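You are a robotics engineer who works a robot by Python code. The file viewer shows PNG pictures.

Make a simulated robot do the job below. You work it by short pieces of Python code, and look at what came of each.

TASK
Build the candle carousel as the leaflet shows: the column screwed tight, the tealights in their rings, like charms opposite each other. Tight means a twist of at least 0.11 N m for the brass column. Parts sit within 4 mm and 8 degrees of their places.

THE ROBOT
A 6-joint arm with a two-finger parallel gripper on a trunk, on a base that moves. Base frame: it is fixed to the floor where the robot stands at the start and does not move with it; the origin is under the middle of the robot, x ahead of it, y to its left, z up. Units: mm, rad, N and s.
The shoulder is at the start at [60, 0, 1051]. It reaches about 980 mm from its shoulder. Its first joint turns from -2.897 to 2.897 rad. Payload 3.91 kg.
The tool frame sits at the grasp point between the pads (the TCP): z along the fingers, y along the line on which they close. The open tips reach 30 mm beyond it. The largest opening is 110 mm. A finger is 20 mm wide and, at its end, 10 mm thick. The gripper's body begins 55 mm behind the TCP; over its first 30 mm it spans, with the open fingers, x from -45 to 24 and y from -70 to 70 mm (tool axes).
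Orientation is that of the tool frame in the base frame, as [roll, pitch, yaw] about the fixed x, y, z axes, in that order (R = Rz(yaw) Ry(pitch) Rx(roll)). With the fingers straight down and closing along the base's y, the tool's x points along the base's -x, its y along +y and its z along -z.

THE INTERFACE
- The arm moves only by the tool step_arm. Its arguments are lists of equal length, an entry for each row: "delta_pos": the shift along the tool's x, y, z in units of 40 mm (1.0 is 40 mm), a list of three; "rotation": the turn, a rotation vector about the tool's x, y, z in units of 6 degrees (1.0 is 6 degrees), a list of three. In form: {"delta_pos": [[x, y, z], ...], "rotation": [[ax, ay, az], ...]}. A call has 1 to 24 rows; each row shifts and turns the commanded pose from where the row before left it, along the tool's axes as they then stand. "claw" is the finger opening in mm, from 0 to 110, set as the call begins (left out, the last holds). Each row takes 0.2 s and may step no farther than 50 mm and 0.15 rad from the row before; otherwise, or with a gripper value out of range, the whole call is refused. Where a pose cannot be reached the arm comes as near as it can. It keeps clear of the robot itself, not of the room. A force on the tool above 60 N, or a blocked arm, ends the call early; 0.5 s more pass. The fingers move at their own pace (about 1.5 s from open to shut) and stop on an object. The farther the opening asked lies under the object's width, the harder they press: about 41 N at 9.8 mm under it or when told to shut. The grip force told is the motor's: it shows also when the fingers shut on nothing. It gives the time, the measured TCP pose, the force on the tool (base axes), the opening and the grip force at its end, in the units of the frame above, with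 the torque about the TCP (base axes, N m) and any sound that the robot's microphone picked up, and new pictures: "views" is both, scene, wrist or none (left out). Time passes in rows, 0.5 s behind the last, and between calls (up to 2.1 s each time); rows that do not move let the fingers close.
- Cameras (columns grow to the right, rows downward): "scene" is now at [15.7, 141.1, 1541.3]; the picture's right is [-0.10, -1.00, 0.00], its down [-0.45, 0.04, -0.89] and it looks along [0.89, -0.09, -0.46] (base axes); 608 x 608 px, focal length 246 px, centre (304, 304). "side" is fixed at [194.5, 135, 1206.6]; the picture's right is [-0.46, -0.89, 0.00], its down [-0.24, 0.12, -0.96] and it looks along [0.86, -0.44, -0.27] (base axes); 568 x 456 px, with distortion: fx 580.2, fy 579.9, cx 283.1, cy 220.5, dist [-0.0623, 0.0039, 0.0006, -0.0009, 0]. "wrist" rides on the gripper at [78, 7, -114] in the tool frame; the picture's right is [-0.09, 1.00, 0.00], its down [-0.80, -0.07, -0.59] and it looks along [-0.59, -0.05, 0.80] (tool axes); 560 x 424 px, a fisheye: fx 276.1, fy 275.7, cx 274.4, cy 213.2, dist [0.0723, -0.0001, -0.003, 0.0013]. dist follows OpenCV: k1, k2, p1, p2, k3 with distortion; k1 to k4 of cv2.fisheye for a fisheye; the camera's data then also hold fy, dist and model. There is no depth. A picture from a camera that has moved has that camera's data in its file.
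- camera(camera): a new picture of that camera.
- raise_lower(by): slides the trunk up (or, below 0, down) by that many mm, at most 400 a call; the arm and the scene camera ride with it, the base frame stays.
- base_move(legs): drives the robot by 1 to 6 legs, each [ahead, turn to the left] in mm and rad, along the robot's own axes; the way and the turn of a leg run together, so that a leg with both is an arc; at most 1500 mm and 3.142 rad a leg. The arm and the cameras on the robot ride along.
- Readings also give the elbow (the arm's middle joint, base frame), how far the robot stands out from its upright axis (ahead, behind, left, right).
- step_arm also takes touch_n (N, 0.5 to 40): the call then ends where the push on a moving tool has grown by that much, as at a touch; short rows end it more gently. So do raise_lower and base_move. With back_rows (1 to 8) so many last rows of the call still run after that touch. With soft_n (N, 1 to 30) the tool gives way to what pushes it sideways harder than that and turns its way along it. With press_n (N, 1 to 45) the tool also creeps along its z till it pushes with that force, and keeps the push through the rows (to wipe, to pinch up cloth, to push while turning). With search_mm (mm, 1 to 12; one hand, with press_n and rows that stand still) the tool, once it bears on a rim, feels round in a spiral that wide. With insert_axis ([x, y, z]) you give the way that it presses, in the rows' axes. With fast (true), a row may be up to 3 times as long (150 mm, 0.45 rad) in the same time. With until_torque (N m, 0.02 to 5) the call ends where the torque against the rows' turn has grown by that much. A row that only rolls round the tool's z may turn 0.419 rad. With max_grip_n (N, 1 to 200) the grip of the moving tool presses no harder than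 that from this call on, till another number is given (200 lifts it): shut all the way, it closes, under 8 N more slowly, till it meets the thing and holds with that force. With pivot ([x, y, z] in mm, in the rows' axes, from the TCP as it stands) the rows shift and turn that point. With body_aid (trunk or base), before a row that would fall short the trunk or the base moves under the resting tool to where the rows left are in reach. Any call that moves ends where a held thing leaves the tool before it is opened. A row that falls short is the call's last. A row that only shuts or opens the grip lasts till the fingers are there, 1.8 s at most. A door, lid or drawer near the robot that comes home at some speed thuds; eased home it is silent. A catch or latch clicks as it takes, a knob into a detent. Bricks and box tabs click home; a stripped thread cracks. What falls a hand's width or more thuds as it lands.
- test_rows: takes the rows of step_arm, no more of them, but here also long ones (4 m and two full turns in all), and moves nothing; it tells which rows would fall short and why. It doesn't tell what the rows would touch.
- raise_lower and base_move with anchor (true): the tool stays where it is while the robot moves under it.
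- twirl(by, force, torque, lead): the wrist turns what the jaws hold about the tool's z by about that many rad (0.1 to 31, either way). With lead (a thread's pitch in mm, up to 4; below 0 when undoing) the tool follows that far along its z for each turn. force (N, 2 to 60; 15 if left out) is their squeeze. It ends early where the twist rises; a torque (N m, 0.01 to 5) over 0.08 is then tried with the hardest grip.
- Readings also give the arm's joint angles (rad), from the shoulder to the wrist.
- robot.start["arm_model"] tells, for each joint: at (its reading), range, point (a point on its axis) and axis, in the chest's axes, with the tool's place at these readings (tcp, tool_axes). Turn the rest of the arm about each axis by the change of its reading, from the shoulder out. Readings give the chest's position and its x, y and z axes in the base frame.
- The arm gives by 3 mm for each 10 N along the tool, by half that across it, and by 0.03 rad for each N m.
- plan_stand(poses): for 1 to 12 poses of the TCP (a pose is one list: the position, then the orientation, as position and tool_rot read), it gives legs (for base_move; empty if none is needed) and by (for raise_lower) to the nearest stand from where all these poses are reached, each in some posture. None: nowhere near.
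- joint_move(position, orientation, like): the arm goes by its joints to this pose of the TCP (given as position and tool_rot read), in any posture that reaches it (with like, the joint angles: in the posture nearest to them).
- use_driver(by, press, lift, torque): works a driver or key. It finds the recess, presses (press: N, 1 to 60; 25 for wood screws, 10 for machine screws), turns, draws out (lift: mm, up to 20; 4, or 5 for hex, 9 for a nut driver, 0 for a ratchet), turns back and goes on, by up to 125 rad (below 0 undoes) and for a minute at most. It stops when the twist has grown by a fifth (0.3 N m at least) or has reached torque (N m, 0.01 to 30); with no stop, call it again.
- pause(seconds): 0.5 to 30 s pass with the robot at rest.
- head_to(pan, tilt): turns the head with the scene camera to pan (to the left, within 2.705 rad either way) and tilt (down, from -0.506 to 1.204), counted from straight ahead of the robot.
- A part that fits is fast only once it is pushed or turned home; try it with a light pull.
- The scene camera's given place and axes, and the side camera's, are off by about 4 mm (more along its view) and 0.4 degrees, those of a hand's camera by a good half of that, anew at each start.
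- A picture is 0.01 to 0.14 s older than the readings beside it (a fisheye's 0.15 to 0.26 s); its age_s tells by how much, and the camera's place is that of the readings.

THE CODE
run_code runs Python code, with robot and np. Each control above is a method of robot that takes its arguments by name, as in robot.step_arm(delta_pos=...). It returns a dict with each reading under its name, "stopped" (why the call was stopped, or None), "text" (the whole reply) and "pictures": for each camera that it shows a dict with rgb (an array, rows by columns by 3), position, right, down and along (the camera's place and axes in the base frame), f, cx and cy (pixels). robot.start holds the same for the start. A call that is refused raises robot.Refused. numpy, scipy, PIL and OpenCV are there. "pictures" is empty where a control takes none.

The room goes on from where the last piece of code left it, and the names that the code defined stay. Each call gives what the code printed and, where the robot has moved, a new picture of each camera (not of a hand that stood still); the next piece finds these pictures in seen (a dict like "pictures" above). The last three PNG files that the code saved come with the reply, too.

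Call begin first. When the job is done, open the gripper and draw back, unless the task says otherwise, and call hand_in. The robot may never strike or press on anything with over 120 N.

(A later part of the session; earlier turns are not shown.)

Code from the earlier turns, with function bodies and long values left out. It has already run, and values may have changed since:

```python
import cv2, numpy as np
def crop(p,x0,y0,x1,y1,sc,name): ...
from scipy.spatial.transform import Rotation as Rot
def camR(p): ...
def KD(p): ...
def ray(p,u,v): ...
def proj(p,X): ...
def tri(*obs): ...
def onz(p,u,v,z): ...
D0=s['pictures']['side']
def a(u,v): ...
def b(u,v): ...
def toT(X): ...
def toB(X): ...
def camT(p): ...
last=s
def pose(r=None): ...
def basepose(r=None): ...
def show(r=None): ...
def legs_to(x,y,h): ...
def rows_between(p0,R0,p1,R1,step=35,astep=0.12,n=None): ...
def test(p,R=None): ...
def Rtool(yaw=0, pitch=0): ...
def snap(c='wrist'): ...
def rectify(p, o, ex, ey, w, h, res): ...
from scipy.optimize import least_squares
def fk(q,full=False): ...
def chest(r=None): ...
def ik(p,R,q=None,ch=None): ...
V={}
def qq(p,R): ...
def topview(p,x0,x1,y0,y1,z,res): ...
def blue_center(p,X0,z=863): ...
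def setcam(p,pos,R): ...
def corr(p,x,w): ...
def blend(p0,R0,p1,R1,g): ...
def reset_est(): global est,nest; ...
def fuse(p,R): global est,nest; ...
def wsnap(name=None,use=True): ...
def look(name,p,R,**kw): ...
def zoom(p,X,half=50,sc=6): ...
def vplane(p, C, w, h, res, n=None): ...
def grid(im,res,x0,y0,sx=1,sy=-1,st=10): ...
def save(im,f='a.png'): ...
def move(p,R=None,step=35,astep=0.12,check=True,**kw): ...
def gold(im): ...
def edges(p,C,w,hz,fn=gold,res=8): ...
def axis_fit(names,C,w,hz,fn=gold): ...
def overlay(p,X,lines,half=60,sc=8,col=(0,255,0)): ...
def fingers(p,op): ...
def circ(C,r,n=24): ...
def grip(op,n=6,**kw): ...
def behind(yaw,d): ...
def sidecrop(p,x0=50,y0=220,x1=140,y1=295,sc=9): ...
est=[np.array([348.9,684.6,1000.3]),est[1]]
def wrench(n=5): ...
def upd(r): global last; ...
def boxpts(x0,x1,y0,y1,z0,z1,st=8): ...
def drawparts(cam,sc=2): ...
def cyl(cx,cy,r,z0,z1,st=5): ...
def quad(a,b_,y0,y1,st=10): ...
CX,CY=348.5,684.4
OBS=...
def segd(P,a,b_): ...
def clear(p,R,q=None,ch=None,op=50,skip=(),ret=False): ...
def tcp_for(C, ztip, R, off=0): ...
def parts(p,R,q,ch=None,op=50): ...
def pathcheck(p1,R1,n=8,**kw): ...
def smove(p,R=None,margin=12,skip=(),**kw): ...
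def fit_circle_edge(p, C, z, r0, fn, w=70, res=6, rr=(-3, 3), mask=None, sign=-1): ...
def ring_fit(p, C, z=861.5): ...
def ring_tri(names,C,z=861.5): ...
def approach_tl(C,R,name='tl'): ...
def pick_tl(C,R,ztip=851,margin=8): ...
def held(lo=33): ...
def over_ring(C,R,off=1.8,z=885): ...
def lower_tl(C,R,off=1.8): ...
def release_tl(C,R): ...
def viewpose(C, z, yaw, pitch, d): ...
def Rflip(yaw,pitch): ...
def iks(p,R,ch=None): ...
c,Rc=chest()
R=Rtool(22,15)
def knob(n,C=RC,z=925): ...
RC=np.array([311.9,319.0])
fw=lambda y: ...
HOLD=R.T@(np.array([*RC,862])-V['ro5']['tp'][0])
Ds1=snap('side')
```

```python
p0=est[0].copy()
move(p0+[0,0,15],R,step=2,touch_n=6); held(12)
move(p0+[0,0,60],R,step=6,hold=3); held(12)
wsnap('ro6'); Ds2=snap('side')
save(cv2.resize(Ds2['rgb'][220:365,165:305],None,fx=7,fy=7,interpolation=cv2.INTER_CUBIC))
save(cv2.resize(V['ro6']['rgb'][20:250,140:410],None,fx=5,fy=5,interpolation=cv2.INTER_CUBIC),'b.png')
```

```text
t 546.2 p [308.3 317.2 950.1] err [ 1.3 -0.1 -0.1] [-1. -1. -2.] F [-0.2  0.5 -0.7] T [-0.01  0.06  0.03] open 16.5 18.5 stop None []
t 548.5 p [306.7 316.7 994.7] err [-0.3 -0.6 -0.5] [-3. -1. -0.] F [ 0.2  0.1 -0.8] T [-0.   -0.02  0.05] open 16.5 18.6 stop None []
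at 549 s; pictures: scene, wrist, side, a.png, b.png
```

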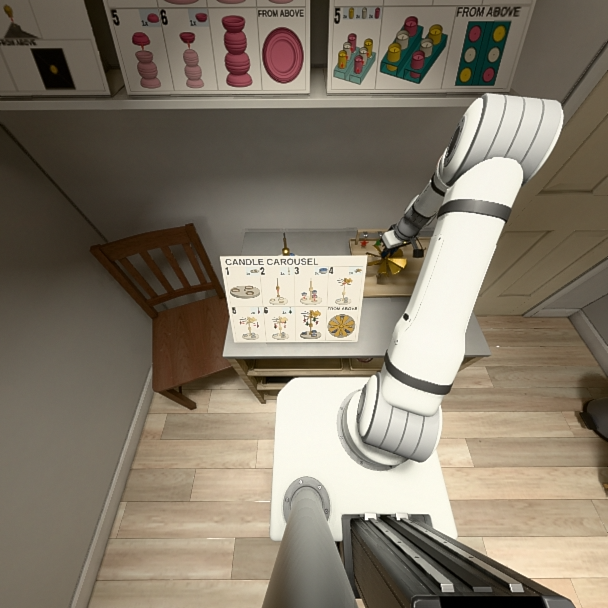

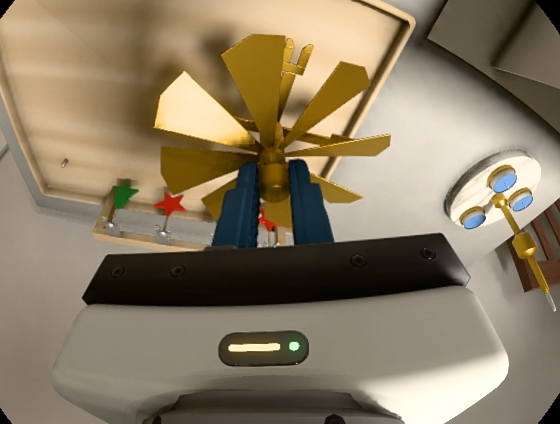

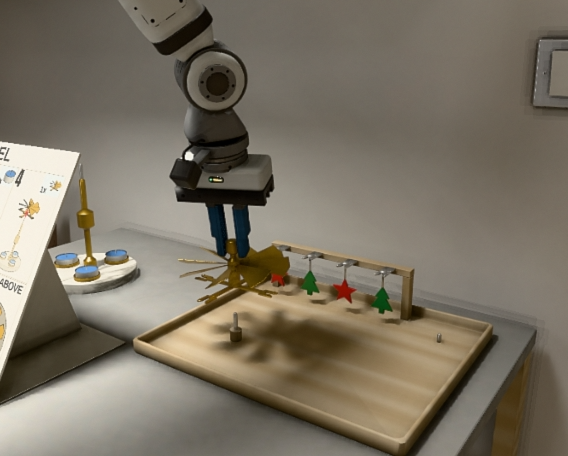

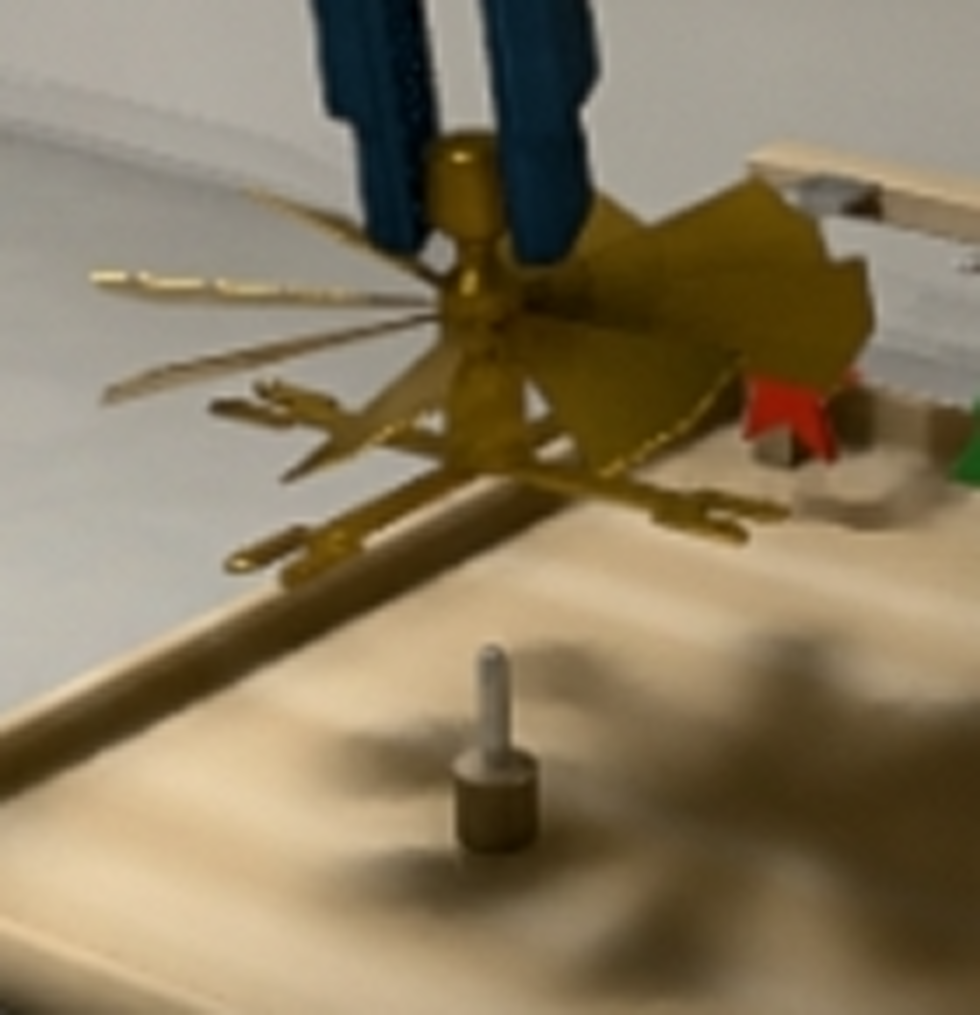

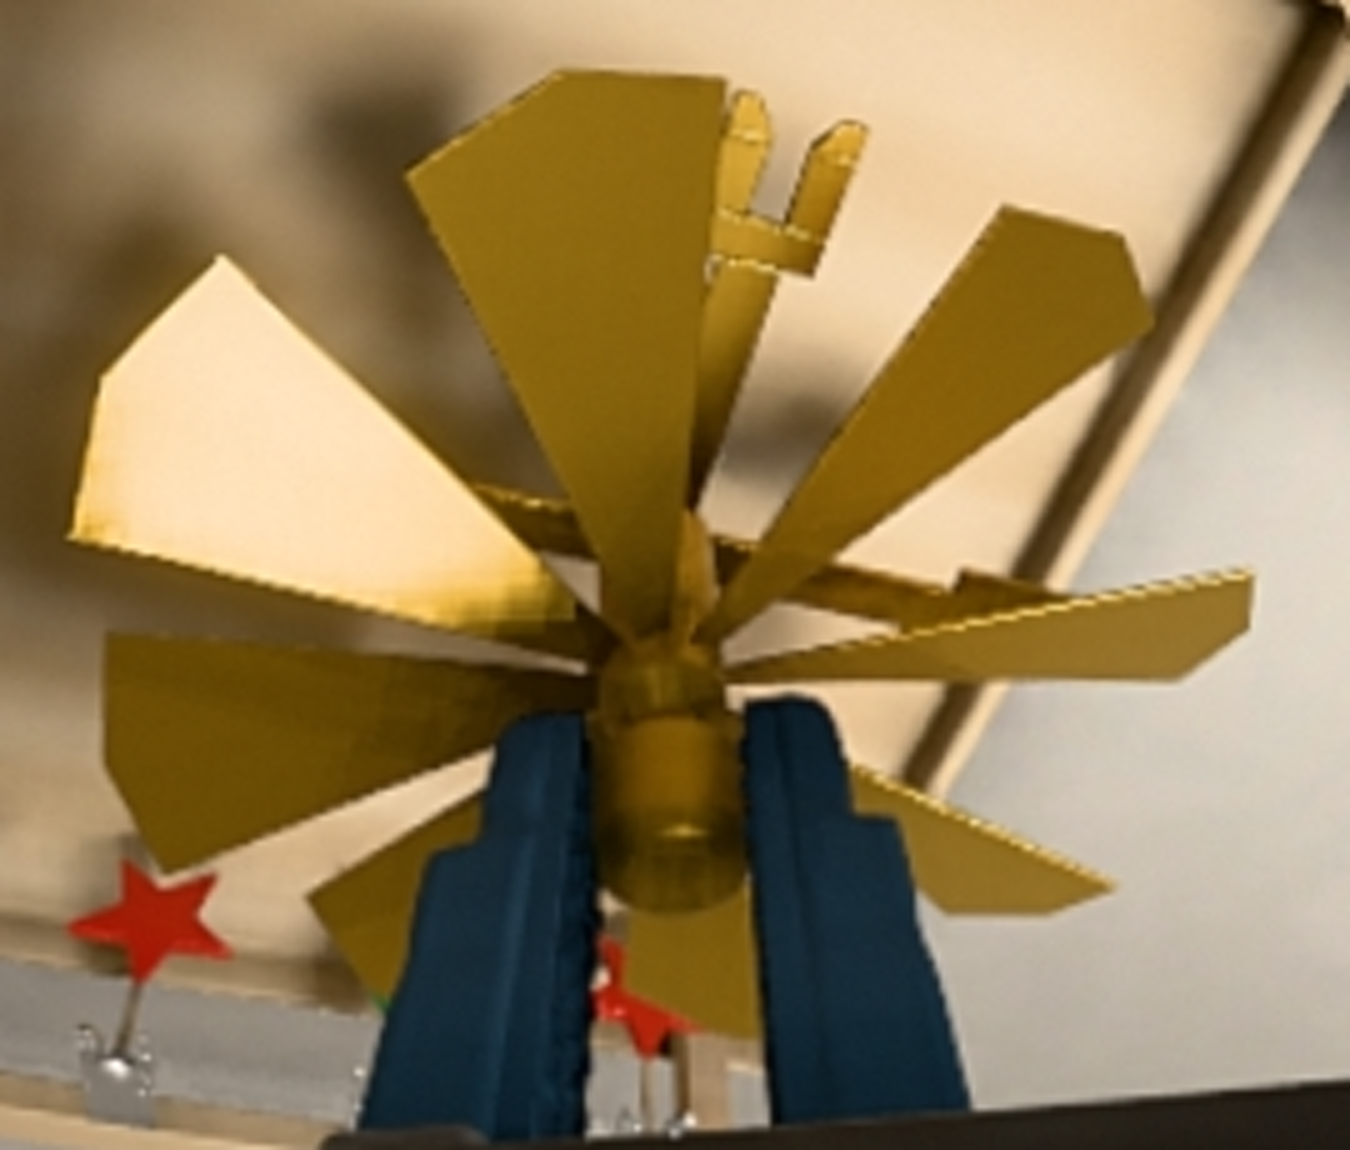

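```python
def px(x0,y0,sc): return lambda x,y:(x0+(x+.5)/sc-.5,y0+(y+.5)/sc-.5)
def blades(sh):
    rm,rs,t,h=sh; out=np.zeros((8,3,3))
    for k in range(8):
        Rk=Rot.from_euler('z',22.5+45*k,degrees=True).as_matrix()
        out[k]=np.array([[rs,-t,-h],[rm,0,0],[rs,t,h]])@Rk.T
    return out
def rpose(x): return x[:3],Rot.from_rotvec([x[3],x[4],0]).as_matrix()@Rot.from_euler('z',x[5]).as_matrix()
def mk(d,f): return [(k,j,f(*p)) for k,L in d.items() for j,p in enumerate(L) if p is not None]
Oc=mk({0:[(600,172),(545,187),(510,231)],1:[(468,291),(441,333),(441,393)],2:[(469,448),(473,499),(510,537)],3:[(574,553),(609,584),(654,594)],4:[(722,566),(769,569),(804,552)],5:[(848,480),(884,456),(891,424)],6:[(883,331),(884,288),(858,257)],7:[(782,192),(745,163),(692,165)]},px(60,0,3))
Oa=mk({0:[(851,210),(808,219),(779,259)],1:[(719,309),(693,351),(697,404)],2:[(699,455),(706,502),(739,535)],3:[(787,553),(819,582),(860,591)],5:[(1029,492),(1066,475),(1079,444)],6:[(1073,364),(1083,326),(1070,303)],7:[(1004,238),(982,213),(945,213)]},px(60,0,3))
Ob=mk({0:[(1211,175),(1187,178),(1167,212)],1:[(1092,250),(1075,290),(1076,343)],2:[(1049,393),(1056,441),(1086,479)],3:[(1101,498),(1130,527),(1171,539)],4:[(1205,516),(1247,521),(1282,511)]},px(60,0,3))
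Oh=mk({0:[(725,78),(560,70),(405,176)],1:[(222,253),(100,377),(68,540)],2:[(106,633),(103,763),(166,876)],3:[(305,897),None,None],5:[(945,912),(1052,912),(1118,886)],6:[(1183,682),(1250,626),(1254,569)],7:[(1155,322),(1122,234),(1002,205)]},px(140,20,5))
def rres(p,O,x,sh):
    c,Rr=rpose(x); B=blades(sh); return (proj(p,np.array([B[k,j] for k,j,_ in O])@Rr.T+c)-np.array([uv for _,_,uv in O])).ravel()
def f(x): return np.r_[rres(V['c'],Oc,x[4:10],x[:4]),rres(V['a'],Oa,x[4:10],x[:4]),rres(V['b'],Ob,x[4:10],x[:4]),rres(V['ro6'],Oh,x[10:16],x[:4])]
o=least_squares(f,[75,72,14,9,311,319,893,0,0,np.pi,311,319,953,0,0,np.pi],loss='soft_l1'); print(np.std(o.fun)); SH=o.x[:4]; print(SH)
for x in(o.x[4:10],o.x[10:16]): print(x[:3],np.degrees(x[3:]))
XH=o.x[10:16]; tp,Rt=V['ro6']['tp']; c_,Rr=rpose(XH)
print('knob in tool',Rt.T@(c_+Rr[:,2]*24-tp),'hub bottom',Rt.T@(c_-Rr[:,2]*31-tp),HOLD)
```

```text
0.5776383351412866
[74.73 69.68 14.91  7.93]
[311.47 317.87 892.24] [  0.22  -0.14 181.39]
[310.69 317.97 952.66] [ -1.2   -0.4  181.38]
knob in tool [ 0.7  -0.03 18.47] hub bottom [15.05 -1.13 71.56] [14.12 -0.35 72.13]
at 549 s; pictures: none, as the robot has not moved
```

```python
RH=Rt.T@Rr; PH=Rt.T@(c_-tp)   # rotor axes and blade-plane centre in the tool frame
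def rot_tcp(xy,zhub,az):
    Rw=Rot.from_euler('z',az,degrees=True).as_matrix(); Rtl=Rw@RH.T
    return np.array([xy[0],xy[1],zhub+31])-Rtl@PH,Rtl
AZ=200
p_,R_=rot_tcp([320,330],1052,AZ); smove(p_,R_,step=20,skip=('rotor',)); held(12)
p_,R_=rot_tcp([CX,600],1052,AZ); smove(p_,R_,step=25,skip=('rotor',)); held(12)
Dpin=snap('side')
p_,R_=rot_tcp([CX,CY],1052,AZ); smove(p_,R_,step=15,skip=('rotor',)); held(12)
p_,R_=rot_tcp([CX,CY],1045,AZ); move(p_,R_,step=4,hold=3); held(12)
wsnap('ro7'); Ds3=snap('side')
save(np.hstack([sidecrop(d,40,120,130,210,9) for d in (Dpin,Ds3)]))
save(overlay(V['ro7'],[CX,CY,1060],[circ([CX,CY,1040],2.7),circ([CX,CY,1014],5),circ([CX,CY,955],14),circ([CX,CY,858],11)],110,5),'b.png')
```

```text
t 550.4 p [ 316.9  326.8 1124.9] err [-0.2 -0.2 -0.1] [ 6. -3. -2.] F [-0.6 -0.1 -0.6] T [-0.    0.01 -0.02] open 16.5 18.0 stop None []
  clr {'shelf': (35, 'j6')}
t 553.3 p [ 343.7  597.  1124.6] err [-1.9 -0.1 -0.4] [ 4. -1.  4.] F [ 0.9  0.4 -0.7] T [ 0.01 -0.   -0.01] open 16.5 18.1 stop None []
  clr {'shelf': (35, 'j6')}
t 555.0 p [ 344.7  681.4 1126. ] err [-0.8 -0.1  1. ] [ 4. -1.  4.] F [ 0.4 -0.6 -0.5] T [ 0.02 -0.    0.03] open 16.5 18.8 stop None []
t 556.1 p [ 344.7  681.1 1118.8] err [-0.8 -0.3  0.8] [ 4. -1.  4.] F [-0.4 -0.5 -0.2] T [0.01 0.02 0.  ] open 16.5 18.1 stop None []
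at 556 s; pictures: scene, wrist, side, a.png, b.png
```

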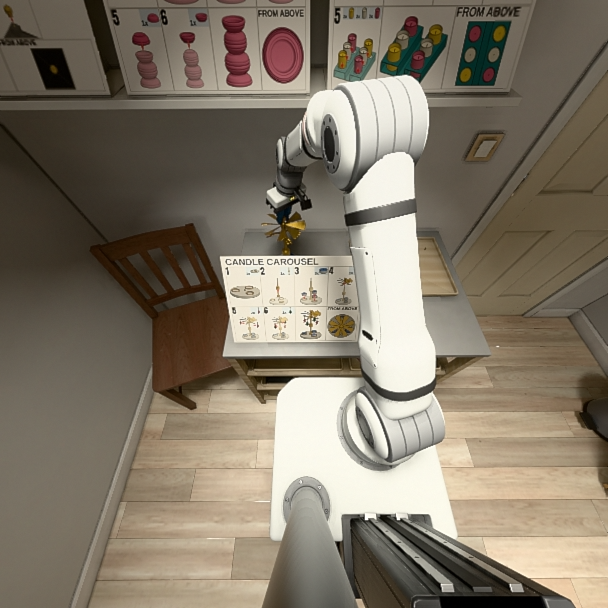

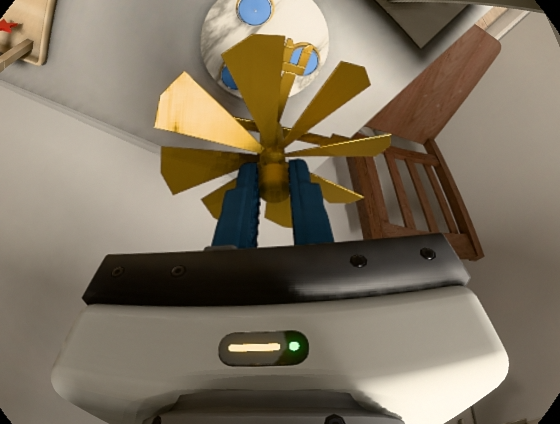

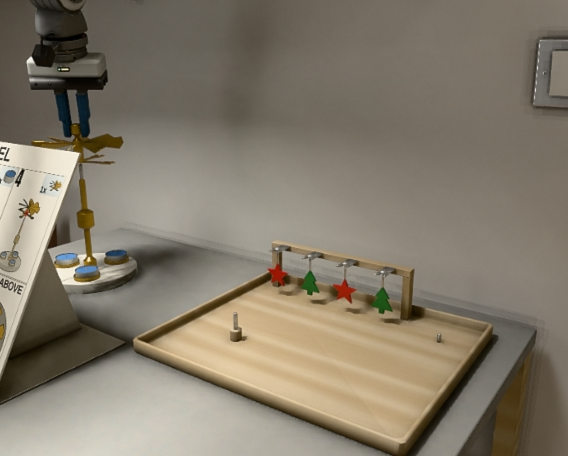

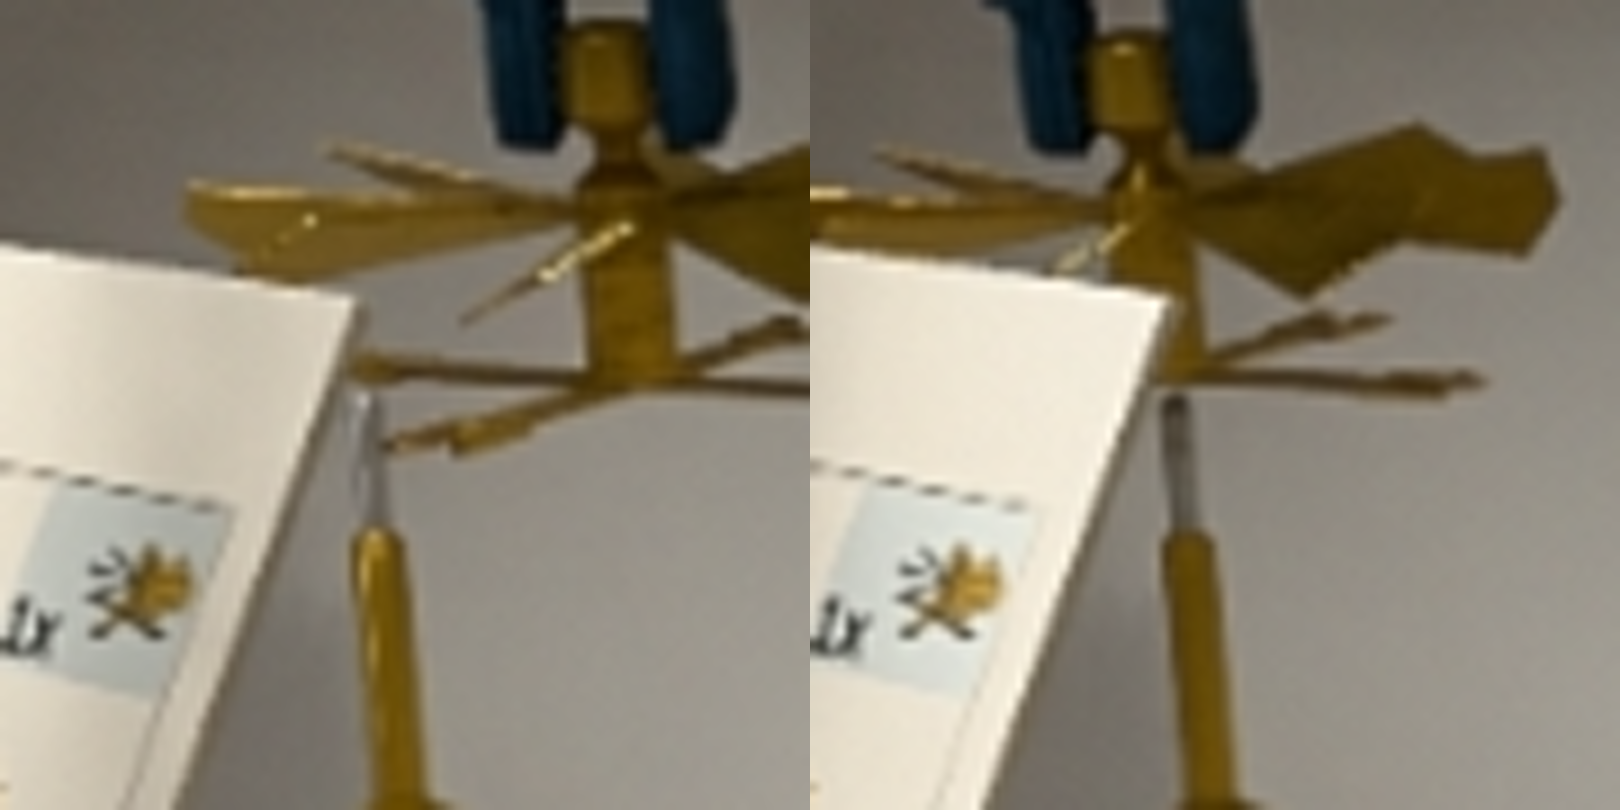

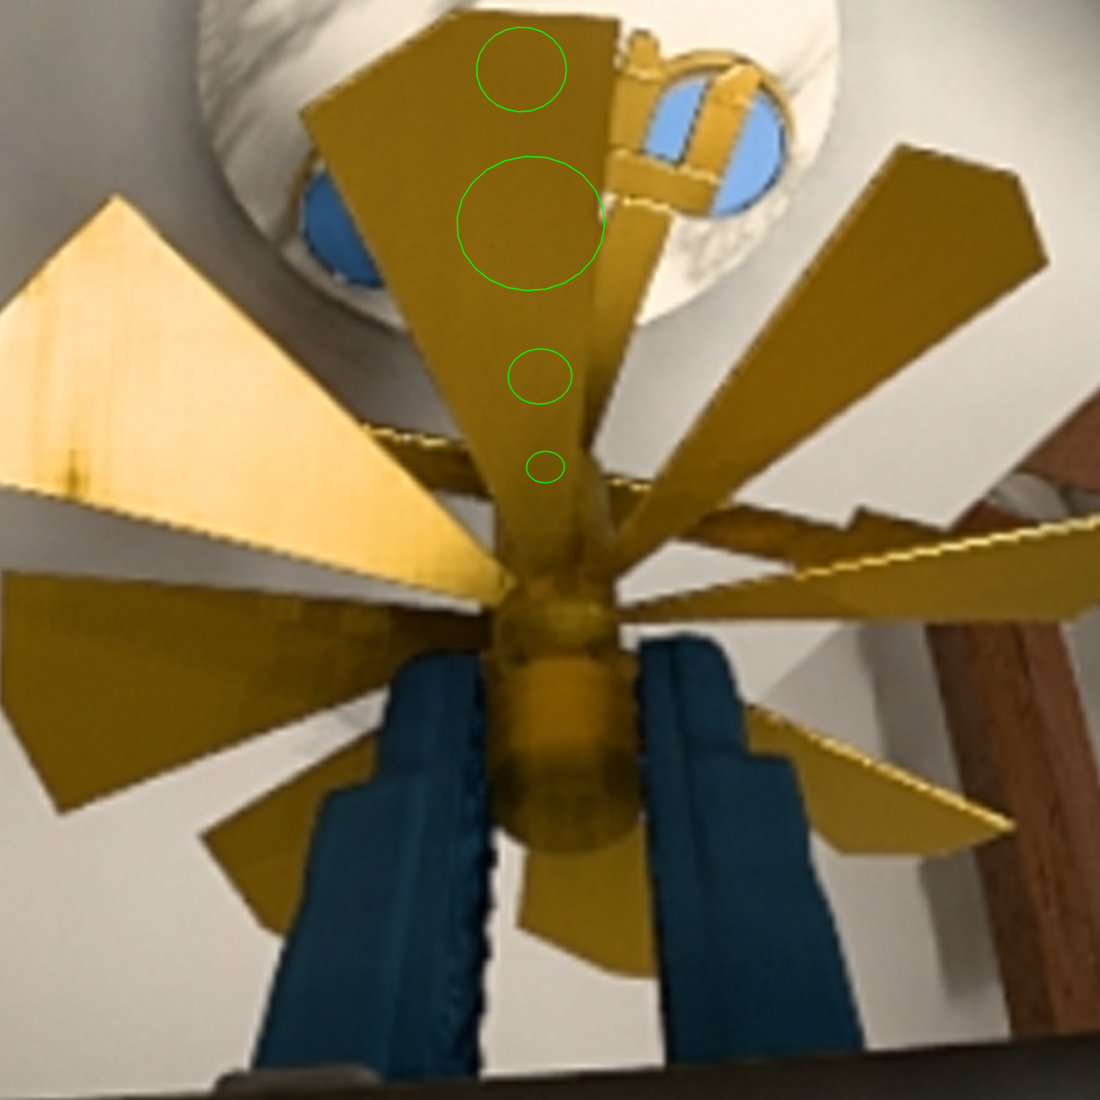

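```python
print(blue_center(V['ro7'],[315.9,648],871.5),V['ro7']['tp'][0])
XY=np.array([CX+0.8,CY-0.55])
p_,R_=rot_tcp(XY,1043,AZ); move(p_,R_,step=2,hold=2)
Ds4=snap('side')
p_,R_=rot_tcp(XY,1030,AZ); r=move(p_,R_,step=0.8,touch_n=2,hold=0)
print('hub z',(est[0]+est[1]@PH)[2]-31)
Ds5=snap('side'); wsnap('ro8',use=False)
save(np.hstack([sidecrop(d,40,120,130,210,9) for d in (Ds4,Ds5)]))
```

```text
(array([316.8 , 647.64, 871.5 ]), np.float64(17.04098218699251), np.float64(1.7184154704687615)) [ 344.67  681.15 1118.15]
t 557.0 p [ 346.2  680.5 1115.9] err [-0.2 -0.4 -0.1] [ 4. -1.  4.] F [ 0.6 -1.1 -0.4] T [-0.01 -0.   -0.03] open 16.5 18.5 stop None []
t 560.8 p [ 345.3  680.1 1103.5] err [-1.1 -0.8  0.5] [ 4. -1.  4.] F [ 0.9  0.4 -0.3] T [ 0.01 -0.04  0.01] open 16.5 18.1 stop None []
hub z 1030.0836508792192
at 561 s; pictures: scene, wrist, side, a.png
```

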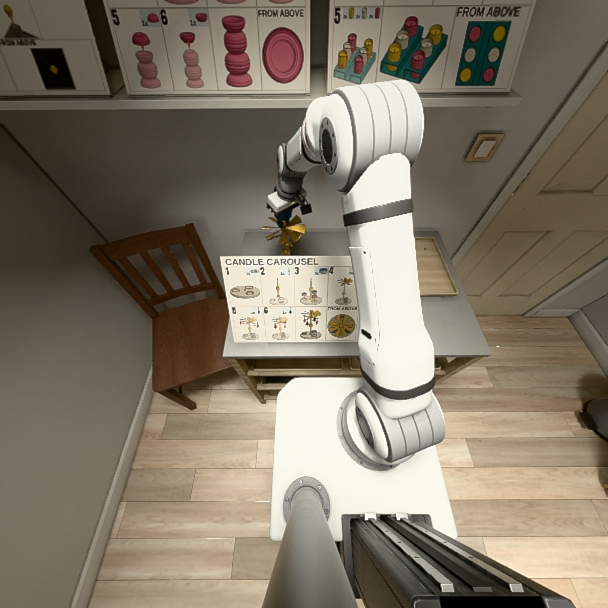

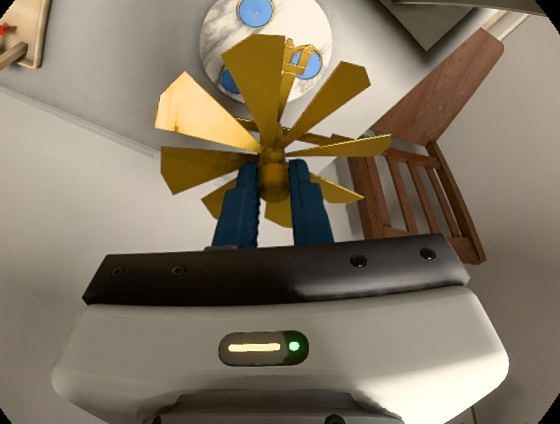

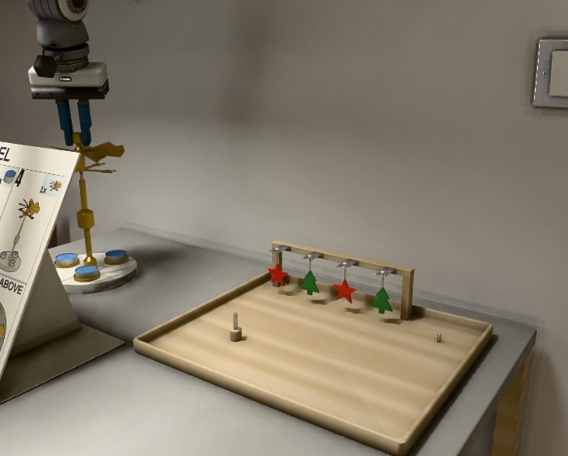

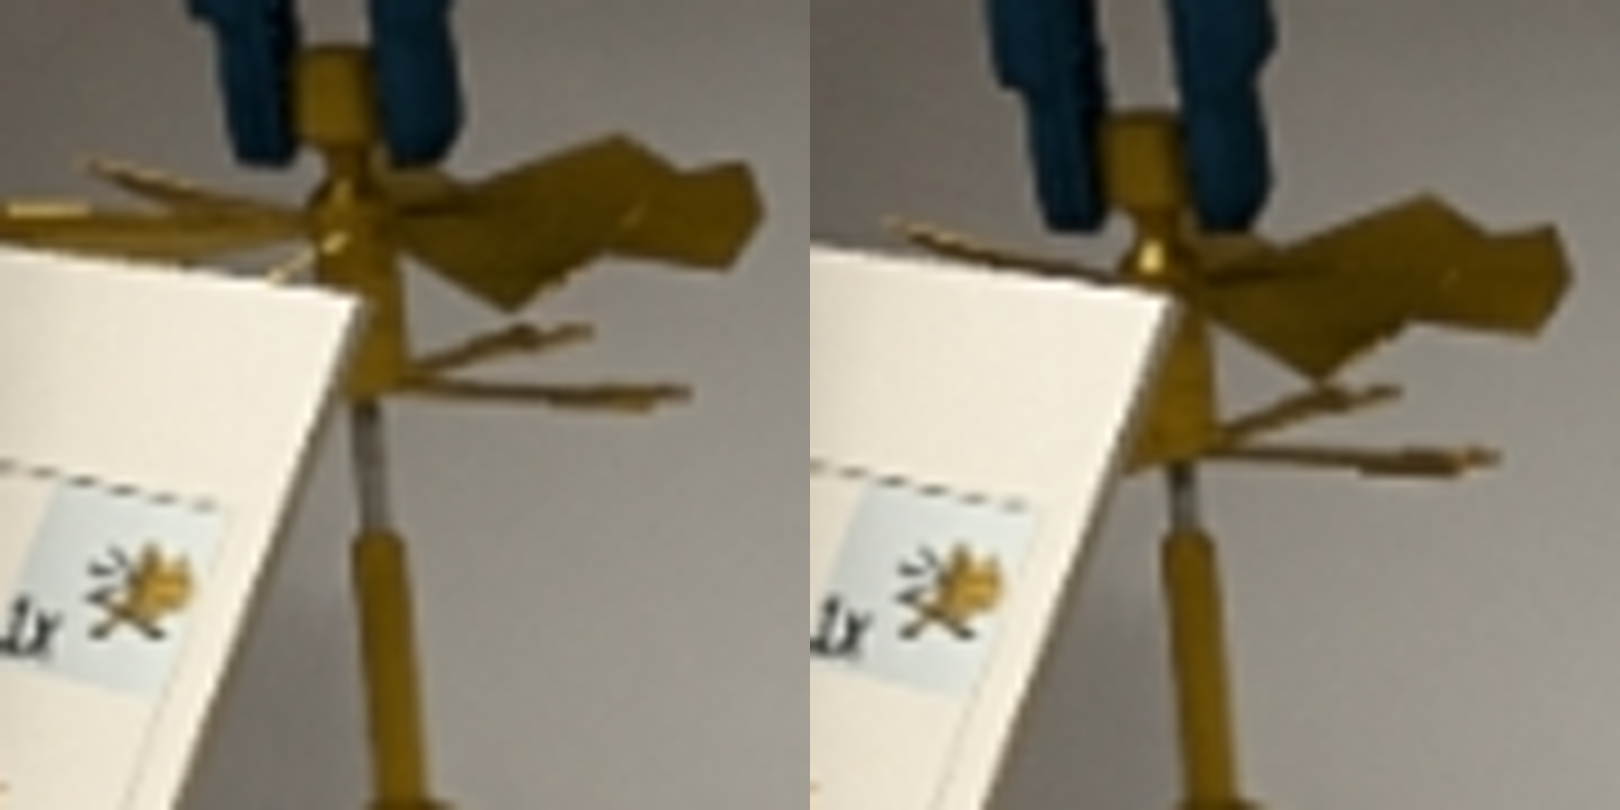

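```python
p_,R_=rot_tcp(XY,1012,AZ); r=move(p_,R_,step=0.9,touch_n=2,hold=0)
print('hub z',(est[0]+est[1]@PH)[2]-31); F,T=wrench(2); print(F)
Ds6=snap('side'); wsnap('ro9',use=False)
save(np.hstack([sidecrop(d,40,120,130,210,9) for d in (Ds5,Ds6)]))
```

```text
EXTRA {'stopped in row 16': "the force on the tool changed by as much as was asked; the commanded pose now lies on the row's line, as far along as the tool got"}
t 564.5 p [ 346.5  681.  1094.1] err [0.1 0.1 9.1] [ 4. -1.  4.] F [ 0.1 -0.   1.5] T [-0.02 -0.01  0.01] open 16.5 18.7 stop stopped in row 16: the force on the tool changed by as much as was asked; the commanded pose now lies on the row's line, as far along as the tool got []
hub z 1021.1022199089057
[-0.19 -0.22  0.98]
at 566 s; pictures: scene, wrist, side, a.png
```

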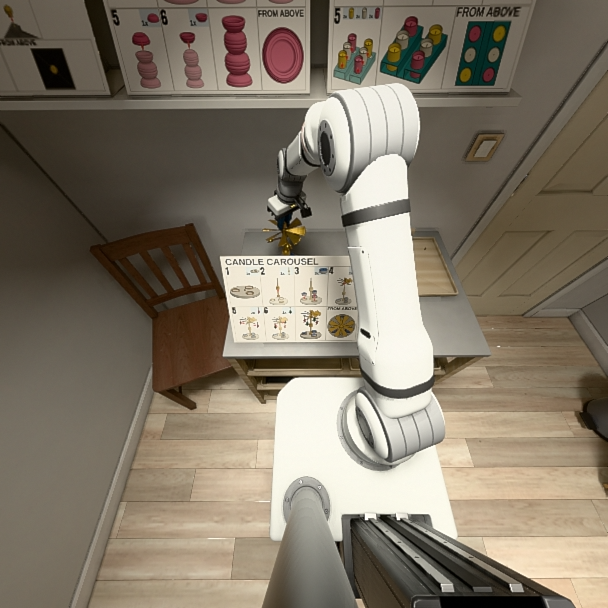

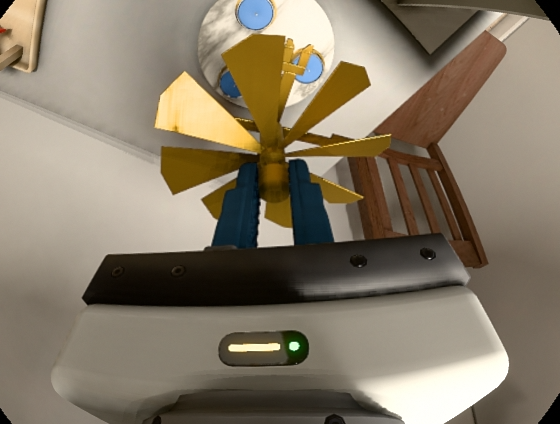

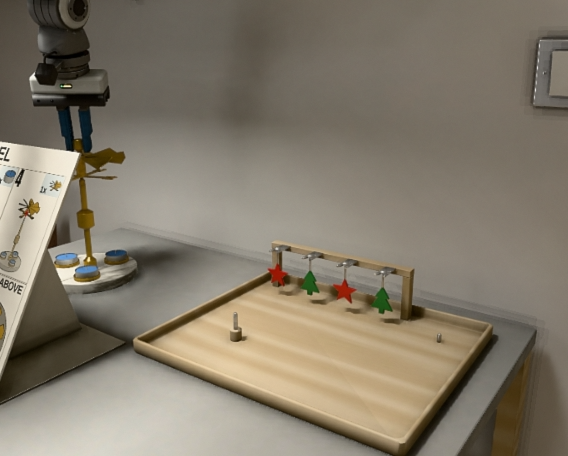

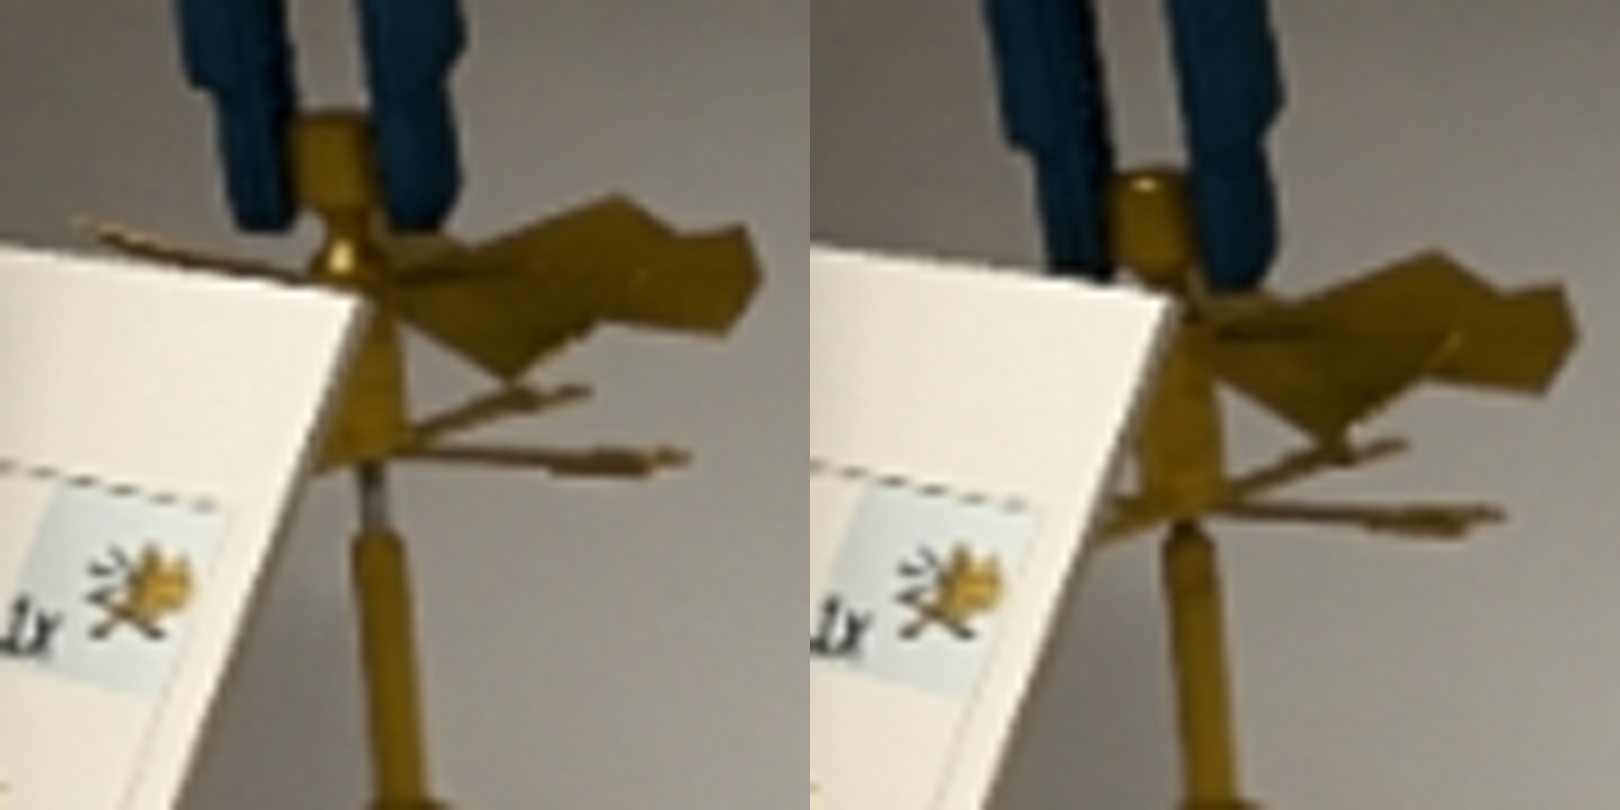

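```python
grip(22,4,max_grip_n=7); grip(32,3,max_grip_n=200)
wsnap('ro10',use=False); Ds7=snap('side')
R=est[1]
move(est[0]-R[:,2]*32,R,step=8,hold=3); wsnap('ro11')
upd(robot.pause(seconds=3)); wsnap('ro12',use=False); Ds8=snap('side')
save(np.hstack([sidecrop(d,40,120,130,210,6) for d in (Ds6,Ds7,Ds8)]))
def fit_rotor(p,x0,it=2,vis=False):
    # fit the blade outlines to the picture's edges
    g=cv2.GaussianBlur(p['rgb'].astype(np.float32),(0,0),0.7); x=np.array(x0,float)
    gm=gold(g); 
    def samples(x):
        c,Rr=rpose(x); B=blades(SH); P=[];Q=[]
        for k in range(8):
            hubp=B[k,1]*0.02
            for a,b_,ts in((B[k,0],B[k,1],(.25,.5,.75)),(B[k,1],B[k,2],(.25,.5,.75)),(B[k,0],B[k,0]*0.1+B[k,1]*0.0,(.05,.15,.25)),(B[k,2],B[k,2]*0.1,(.05,.15,.25))):
                for t in ts: P.append(a+(b_-a)*t); Q.append(a+(b_-a)*(t+0.02))
        return np.array(P)@Rr.T+c,np.array(Q)@Rr.T+c
    for rad in (6,3,2)[-it-1:]:
        P,Q=samples(x); u=proj(p,P); d=proj(p,Q)-u; d/=np.linalg.norm(d,axis=1)[:,None]; nrm=np.c_[-d[:,1],d[:,0]]
        ss=np.arange(-rad,rad+.01,.1); uu=(u[:,None]+ss[None,:,None]*nrm[:,None]).astype(np.float32)
        v=cv2.remap(g,uu[...,0],uu[...,1],cv2.INTER_CUBIC); gr=np.linalg.norm(np.gradient(cv2.GaussianBlur(v,(9,1),2),axis=1),axis=2)*10
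        k=gr.argmax(1); w=(gr.max(1)>14)&(k>0)&(k<len(ss)-1)&(u[:,1]>3)&(u[:,1]<232); tgt=u+ss[k][:,None]*nrm
        o=least_squares(lambda y:np.r_[(((proj(p,samples(y)[0])-tgt)*nrm).sum(1))[w],(y[:3]-x0[:3])*[.1,.1,.3]],x,loss='cauchy',f_scale=0.4,x_scale=[1,1,1,.02,.02,.02]); x=o.x
    return x,int(w.sum()),round(float(np.median(np.abs(o.fun))),2)
def rotor_lines(x):
    c,Rr=rpose(x); B=blades(SH); return [np.array([B[k,0]*.2,*B[k],B[k,2]*.2])@Rr.T+c for k in range(8)]
x0=np.array([CX,CY,1050,0,0,np.radians(AZ)])
for n in('ro9','ro10','ro11','ro12'):
    x,k,e=fit_rotor(V[n],x0); print(n,x[:3],np.degrees(x[3:]),k,e)
XR=x; save(overlay(V['ro12'],XR[:3],rotor_lines(XR),120,5),'b.png')
```

```text
grip 21.6 0.2 F [-0.3 -0.3  0.5] T [ 0.    0.   -0.01] None [ 346.1  680.3 1092.2]
grip 31.8 0.0 F [-0.4 -0.4  0. ] T [ 0.03 -0.01  0.01] None [ 345.5  680.3 1092.6]
t 569.4 p [ 338.9  674.6 1123.7] err [-1.7 -0.4 -1.3] [-2. -0. -8.] F [0.9 0.1 0.2] T [ 0.02 -0.    0.01] open 31.8 0.1 stop None []
ro9 [ 349.19  683.85 1051.49] [  0.57  -0.05 200.  ] 86 0.26
ro10 [ 348.72  684.61 1050.92] [  0.47   0.06 199.67] 85 0.32
ro11 [ 348.5   684.19 1051.53] [  0.13   0.02 199.6 ] 83 0.25
ro12 [ 348.28  684.12 1051.11] [  0.19  -0.04 199.52] 83 0.24
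at 572 s; pictures: scene, wrist, side, a.png, b.png
```

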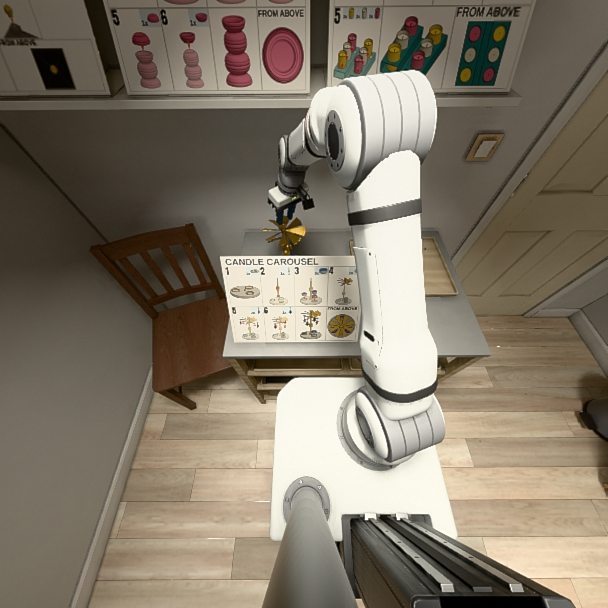

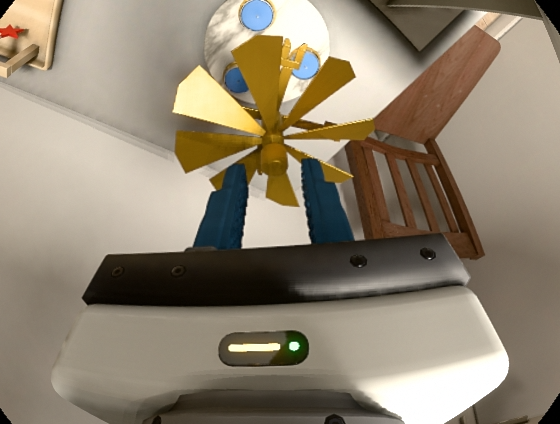

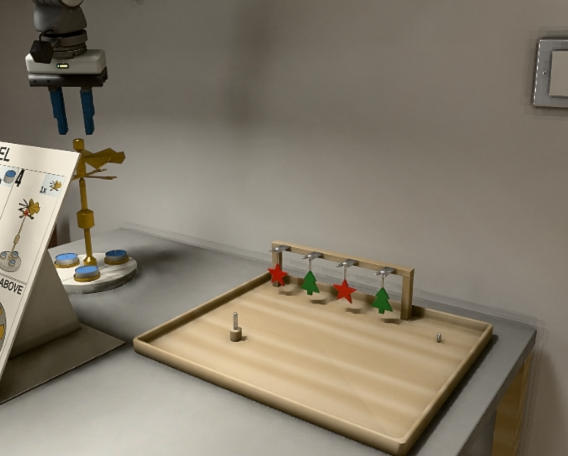

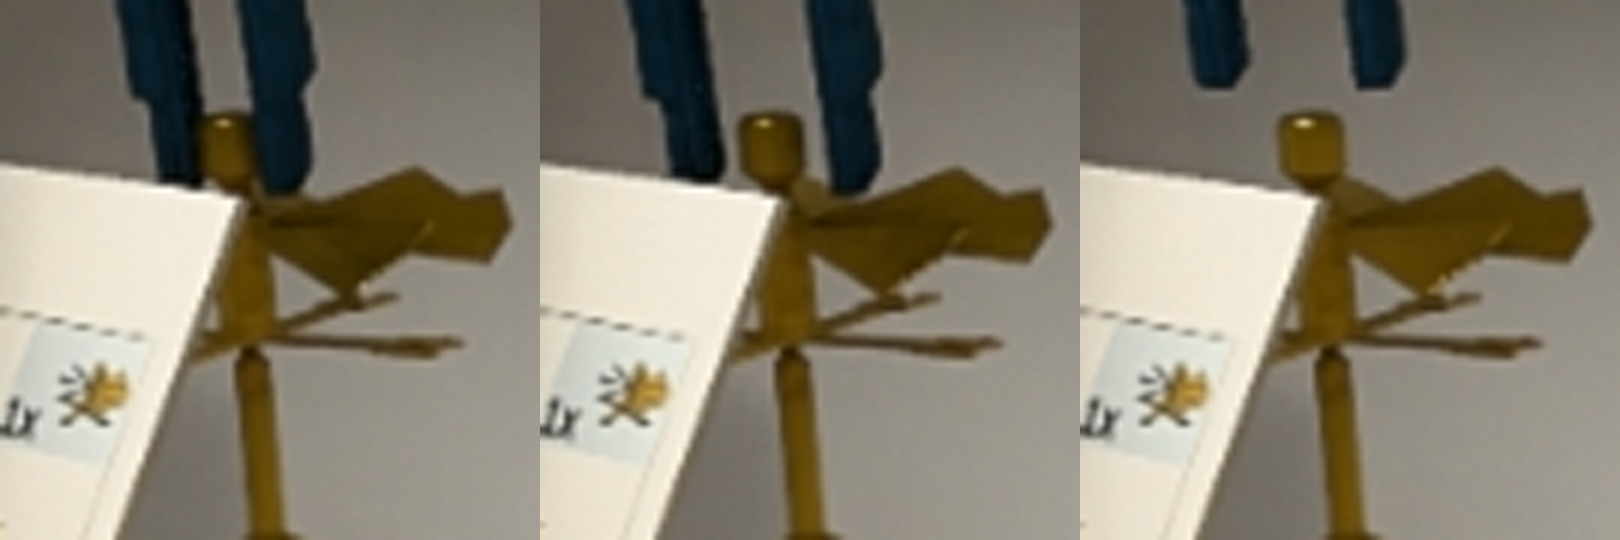

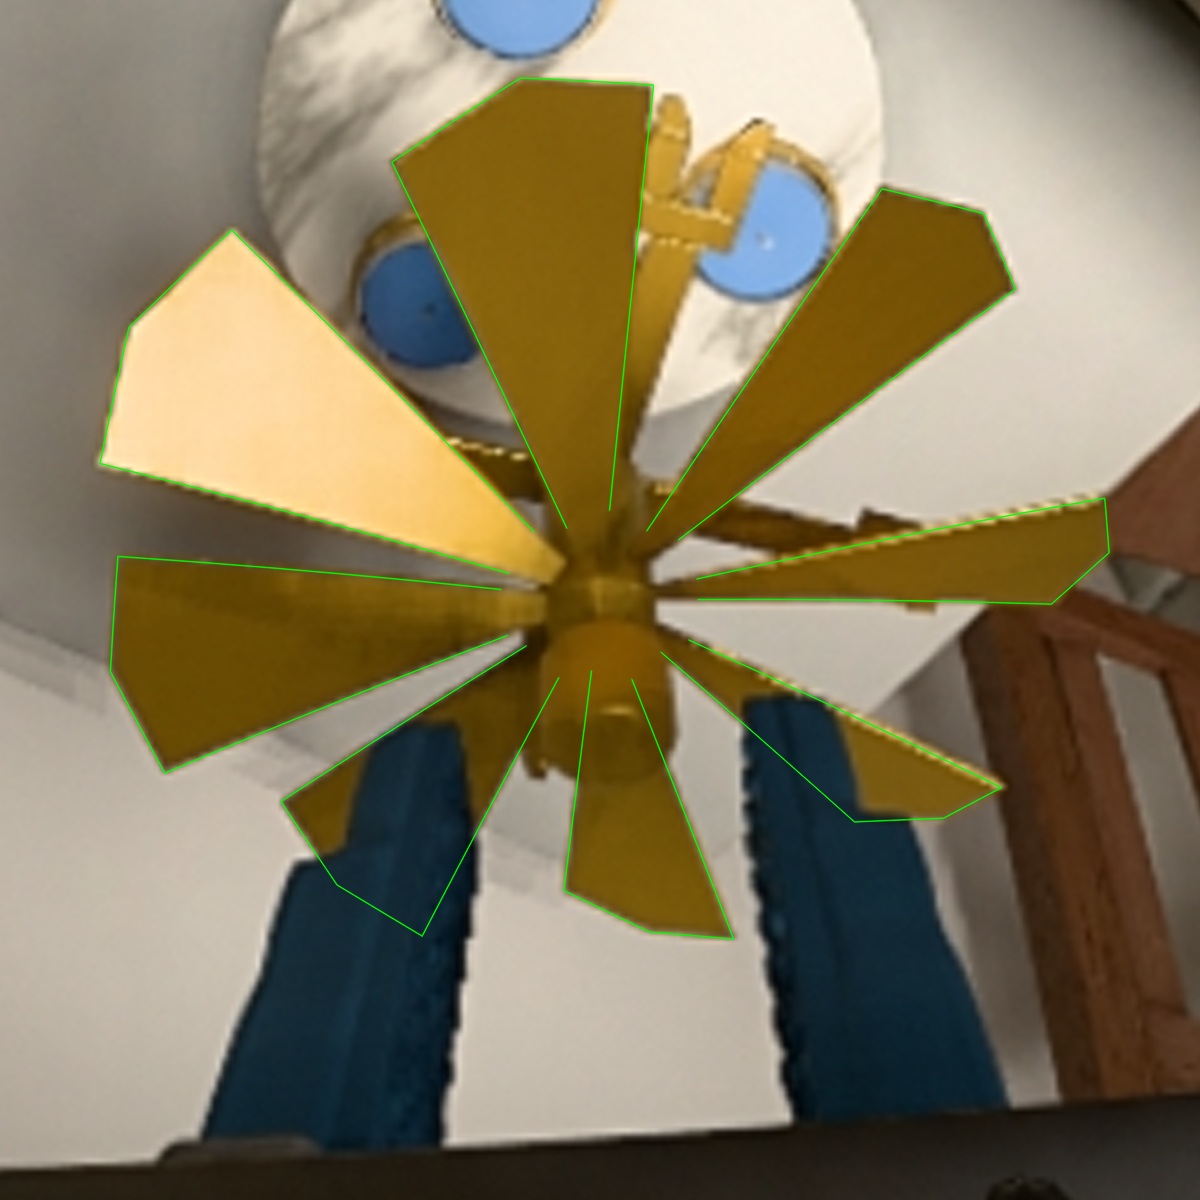

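```python
def rotor_pts(x):
    c,Rr=rpose(x); B=blades(SH); P=[]
    for k in range(8):
        for t in np.linspace(.1,1,14):
            for a,b_ in((B[k,0],B[k,1]),(B[k,1],B[k,2])): P+= [t*(a+(b_-a)*u) for u in np.linspace(0,1,4)]
    for k in range(4):
        Rk=Rot.from_euler('z',90*k,degrees=True).as_matrix()
        P+=[Rk@[r_,y_,-29] for r_ in np.arange(5,45,4) for y_ in(-3,3)]+[Rk@[r_,y_,z_] for r_ in np.arange(44,65,4) for y_ in(-8,8) for z_ in(-31,-27)]
    return np.concatenate([np.array(P)@Rr.T+c,cyl(c[0],c[1],9,c[2]-31,c[2]+33)])
OBS['rotor']=rotor_pts(XR); OBS['post']=np.concatenate([cyl(311.5,318,8,845,862),cyl(311.5,318,3,862,885),cyl(462.4,91,3,845,858)])
smove([335,600,1130],Rtool(20,10),margin=8)
smove([380,480,1090],Rtool(-70,0),claw=44)
HY=109.55; PIT=62
def hang_tcp(rad,z,yaw=None,lat=0,pit=None):
    yaw=HY if yaw is None else yaw; R=Rflip(yaw,PIT if pit is None else pit); d=fw(yaw); l=np.array([-d[1],d[0]])
    return tcp_for(np.array([CX,CY])-d*rad+l*lat,z,R),R
smove(*hang_tcp(130,1000),hold=3); print(last['joint angles']); wsnap('f1')
smove(*hang_tcp(75,980),step=15,hold=3); wsnap('f2')
print(clear(*hang_tcp(40,985),op=36),clear(*hang_tcp(40,965),op=28))
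for n in('f1','f2'):
    x,k,e=fit_rotor(V[n],XR); print(n,x[:3],np.degrees(x[3:]),k,e)
save(overlay(V['f2'],[*(np.array([CX,CY])-fw(HY)*52),1022],rotor_lines(XR),70,8))
```

```text
clr {'shelf': (34, 'j6'), 'rotor': (13, 'f1')}
t 573.8 p [ 334.8  600.7 1131.5] err [-0.2  0.7  1.5] [-5.  5. -1.] F [-0.8  0.5  0.2] T [ 0.01 -0.02  0.  ] open 31.8 0.1 stop None []
  clr {'shelf': (20, 'j6'), 'rotor': (37, 'f1')}
t 577.4 p [ 380.7  479.7 1090.9] err [ 0.7 -0.3  0.9] [ 3.  0. -1.] F [ 0.3 -0.9  0.2] T [ 0.03 -0.01 -0.02] open 43.5 0.0 stop None []
  clr {'shelf': (29, 'fore')}
t 580.0 p [ 401.   535.7 1013.5] err [ 0.2 -1.2 -0.6] [-3. -3.  2.] F [ 0.6 -0.3 -0.3] T [-0.03  0.   -0.01] open 43.5 0.1 stop None []
[0.136, 1.21, 0.0, 0.946, 0.902, 1.648, 0.836]
  clr {'rotor': (33, 'f2')}
t 581.5 p [382.2 591.2 994.5] err [-0.3  2.4  0.4] [-4. -2.  4.] F [-0.5 -0.2 -0.6] T [ 0.04 -0.01 -0.03] open 43.5 0.0 stop None []
({'col': (35, 'f2'), 'rotor': (13, 'g2')}, [0.02, 1.13, 0.0, 1.16, 0.98, 1.49, 0.78], 0.0) ({'col': (29, 'f2'), 'rotor': (27, 'g2')}, [0.02, 1.17, 0.0, 1.15, 0.98, 1.48, 0.76], 0.0)
f1 [ 349.53  682.87 1050.77] [  0.27  -0.23 199.78] 42 0.25
f2 [ 348.44  683.41 1050.51] [ -0.13  -0.28 199.69] 44 0.19
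at 582 s; pictures: scene, wrist, side, a.png
```

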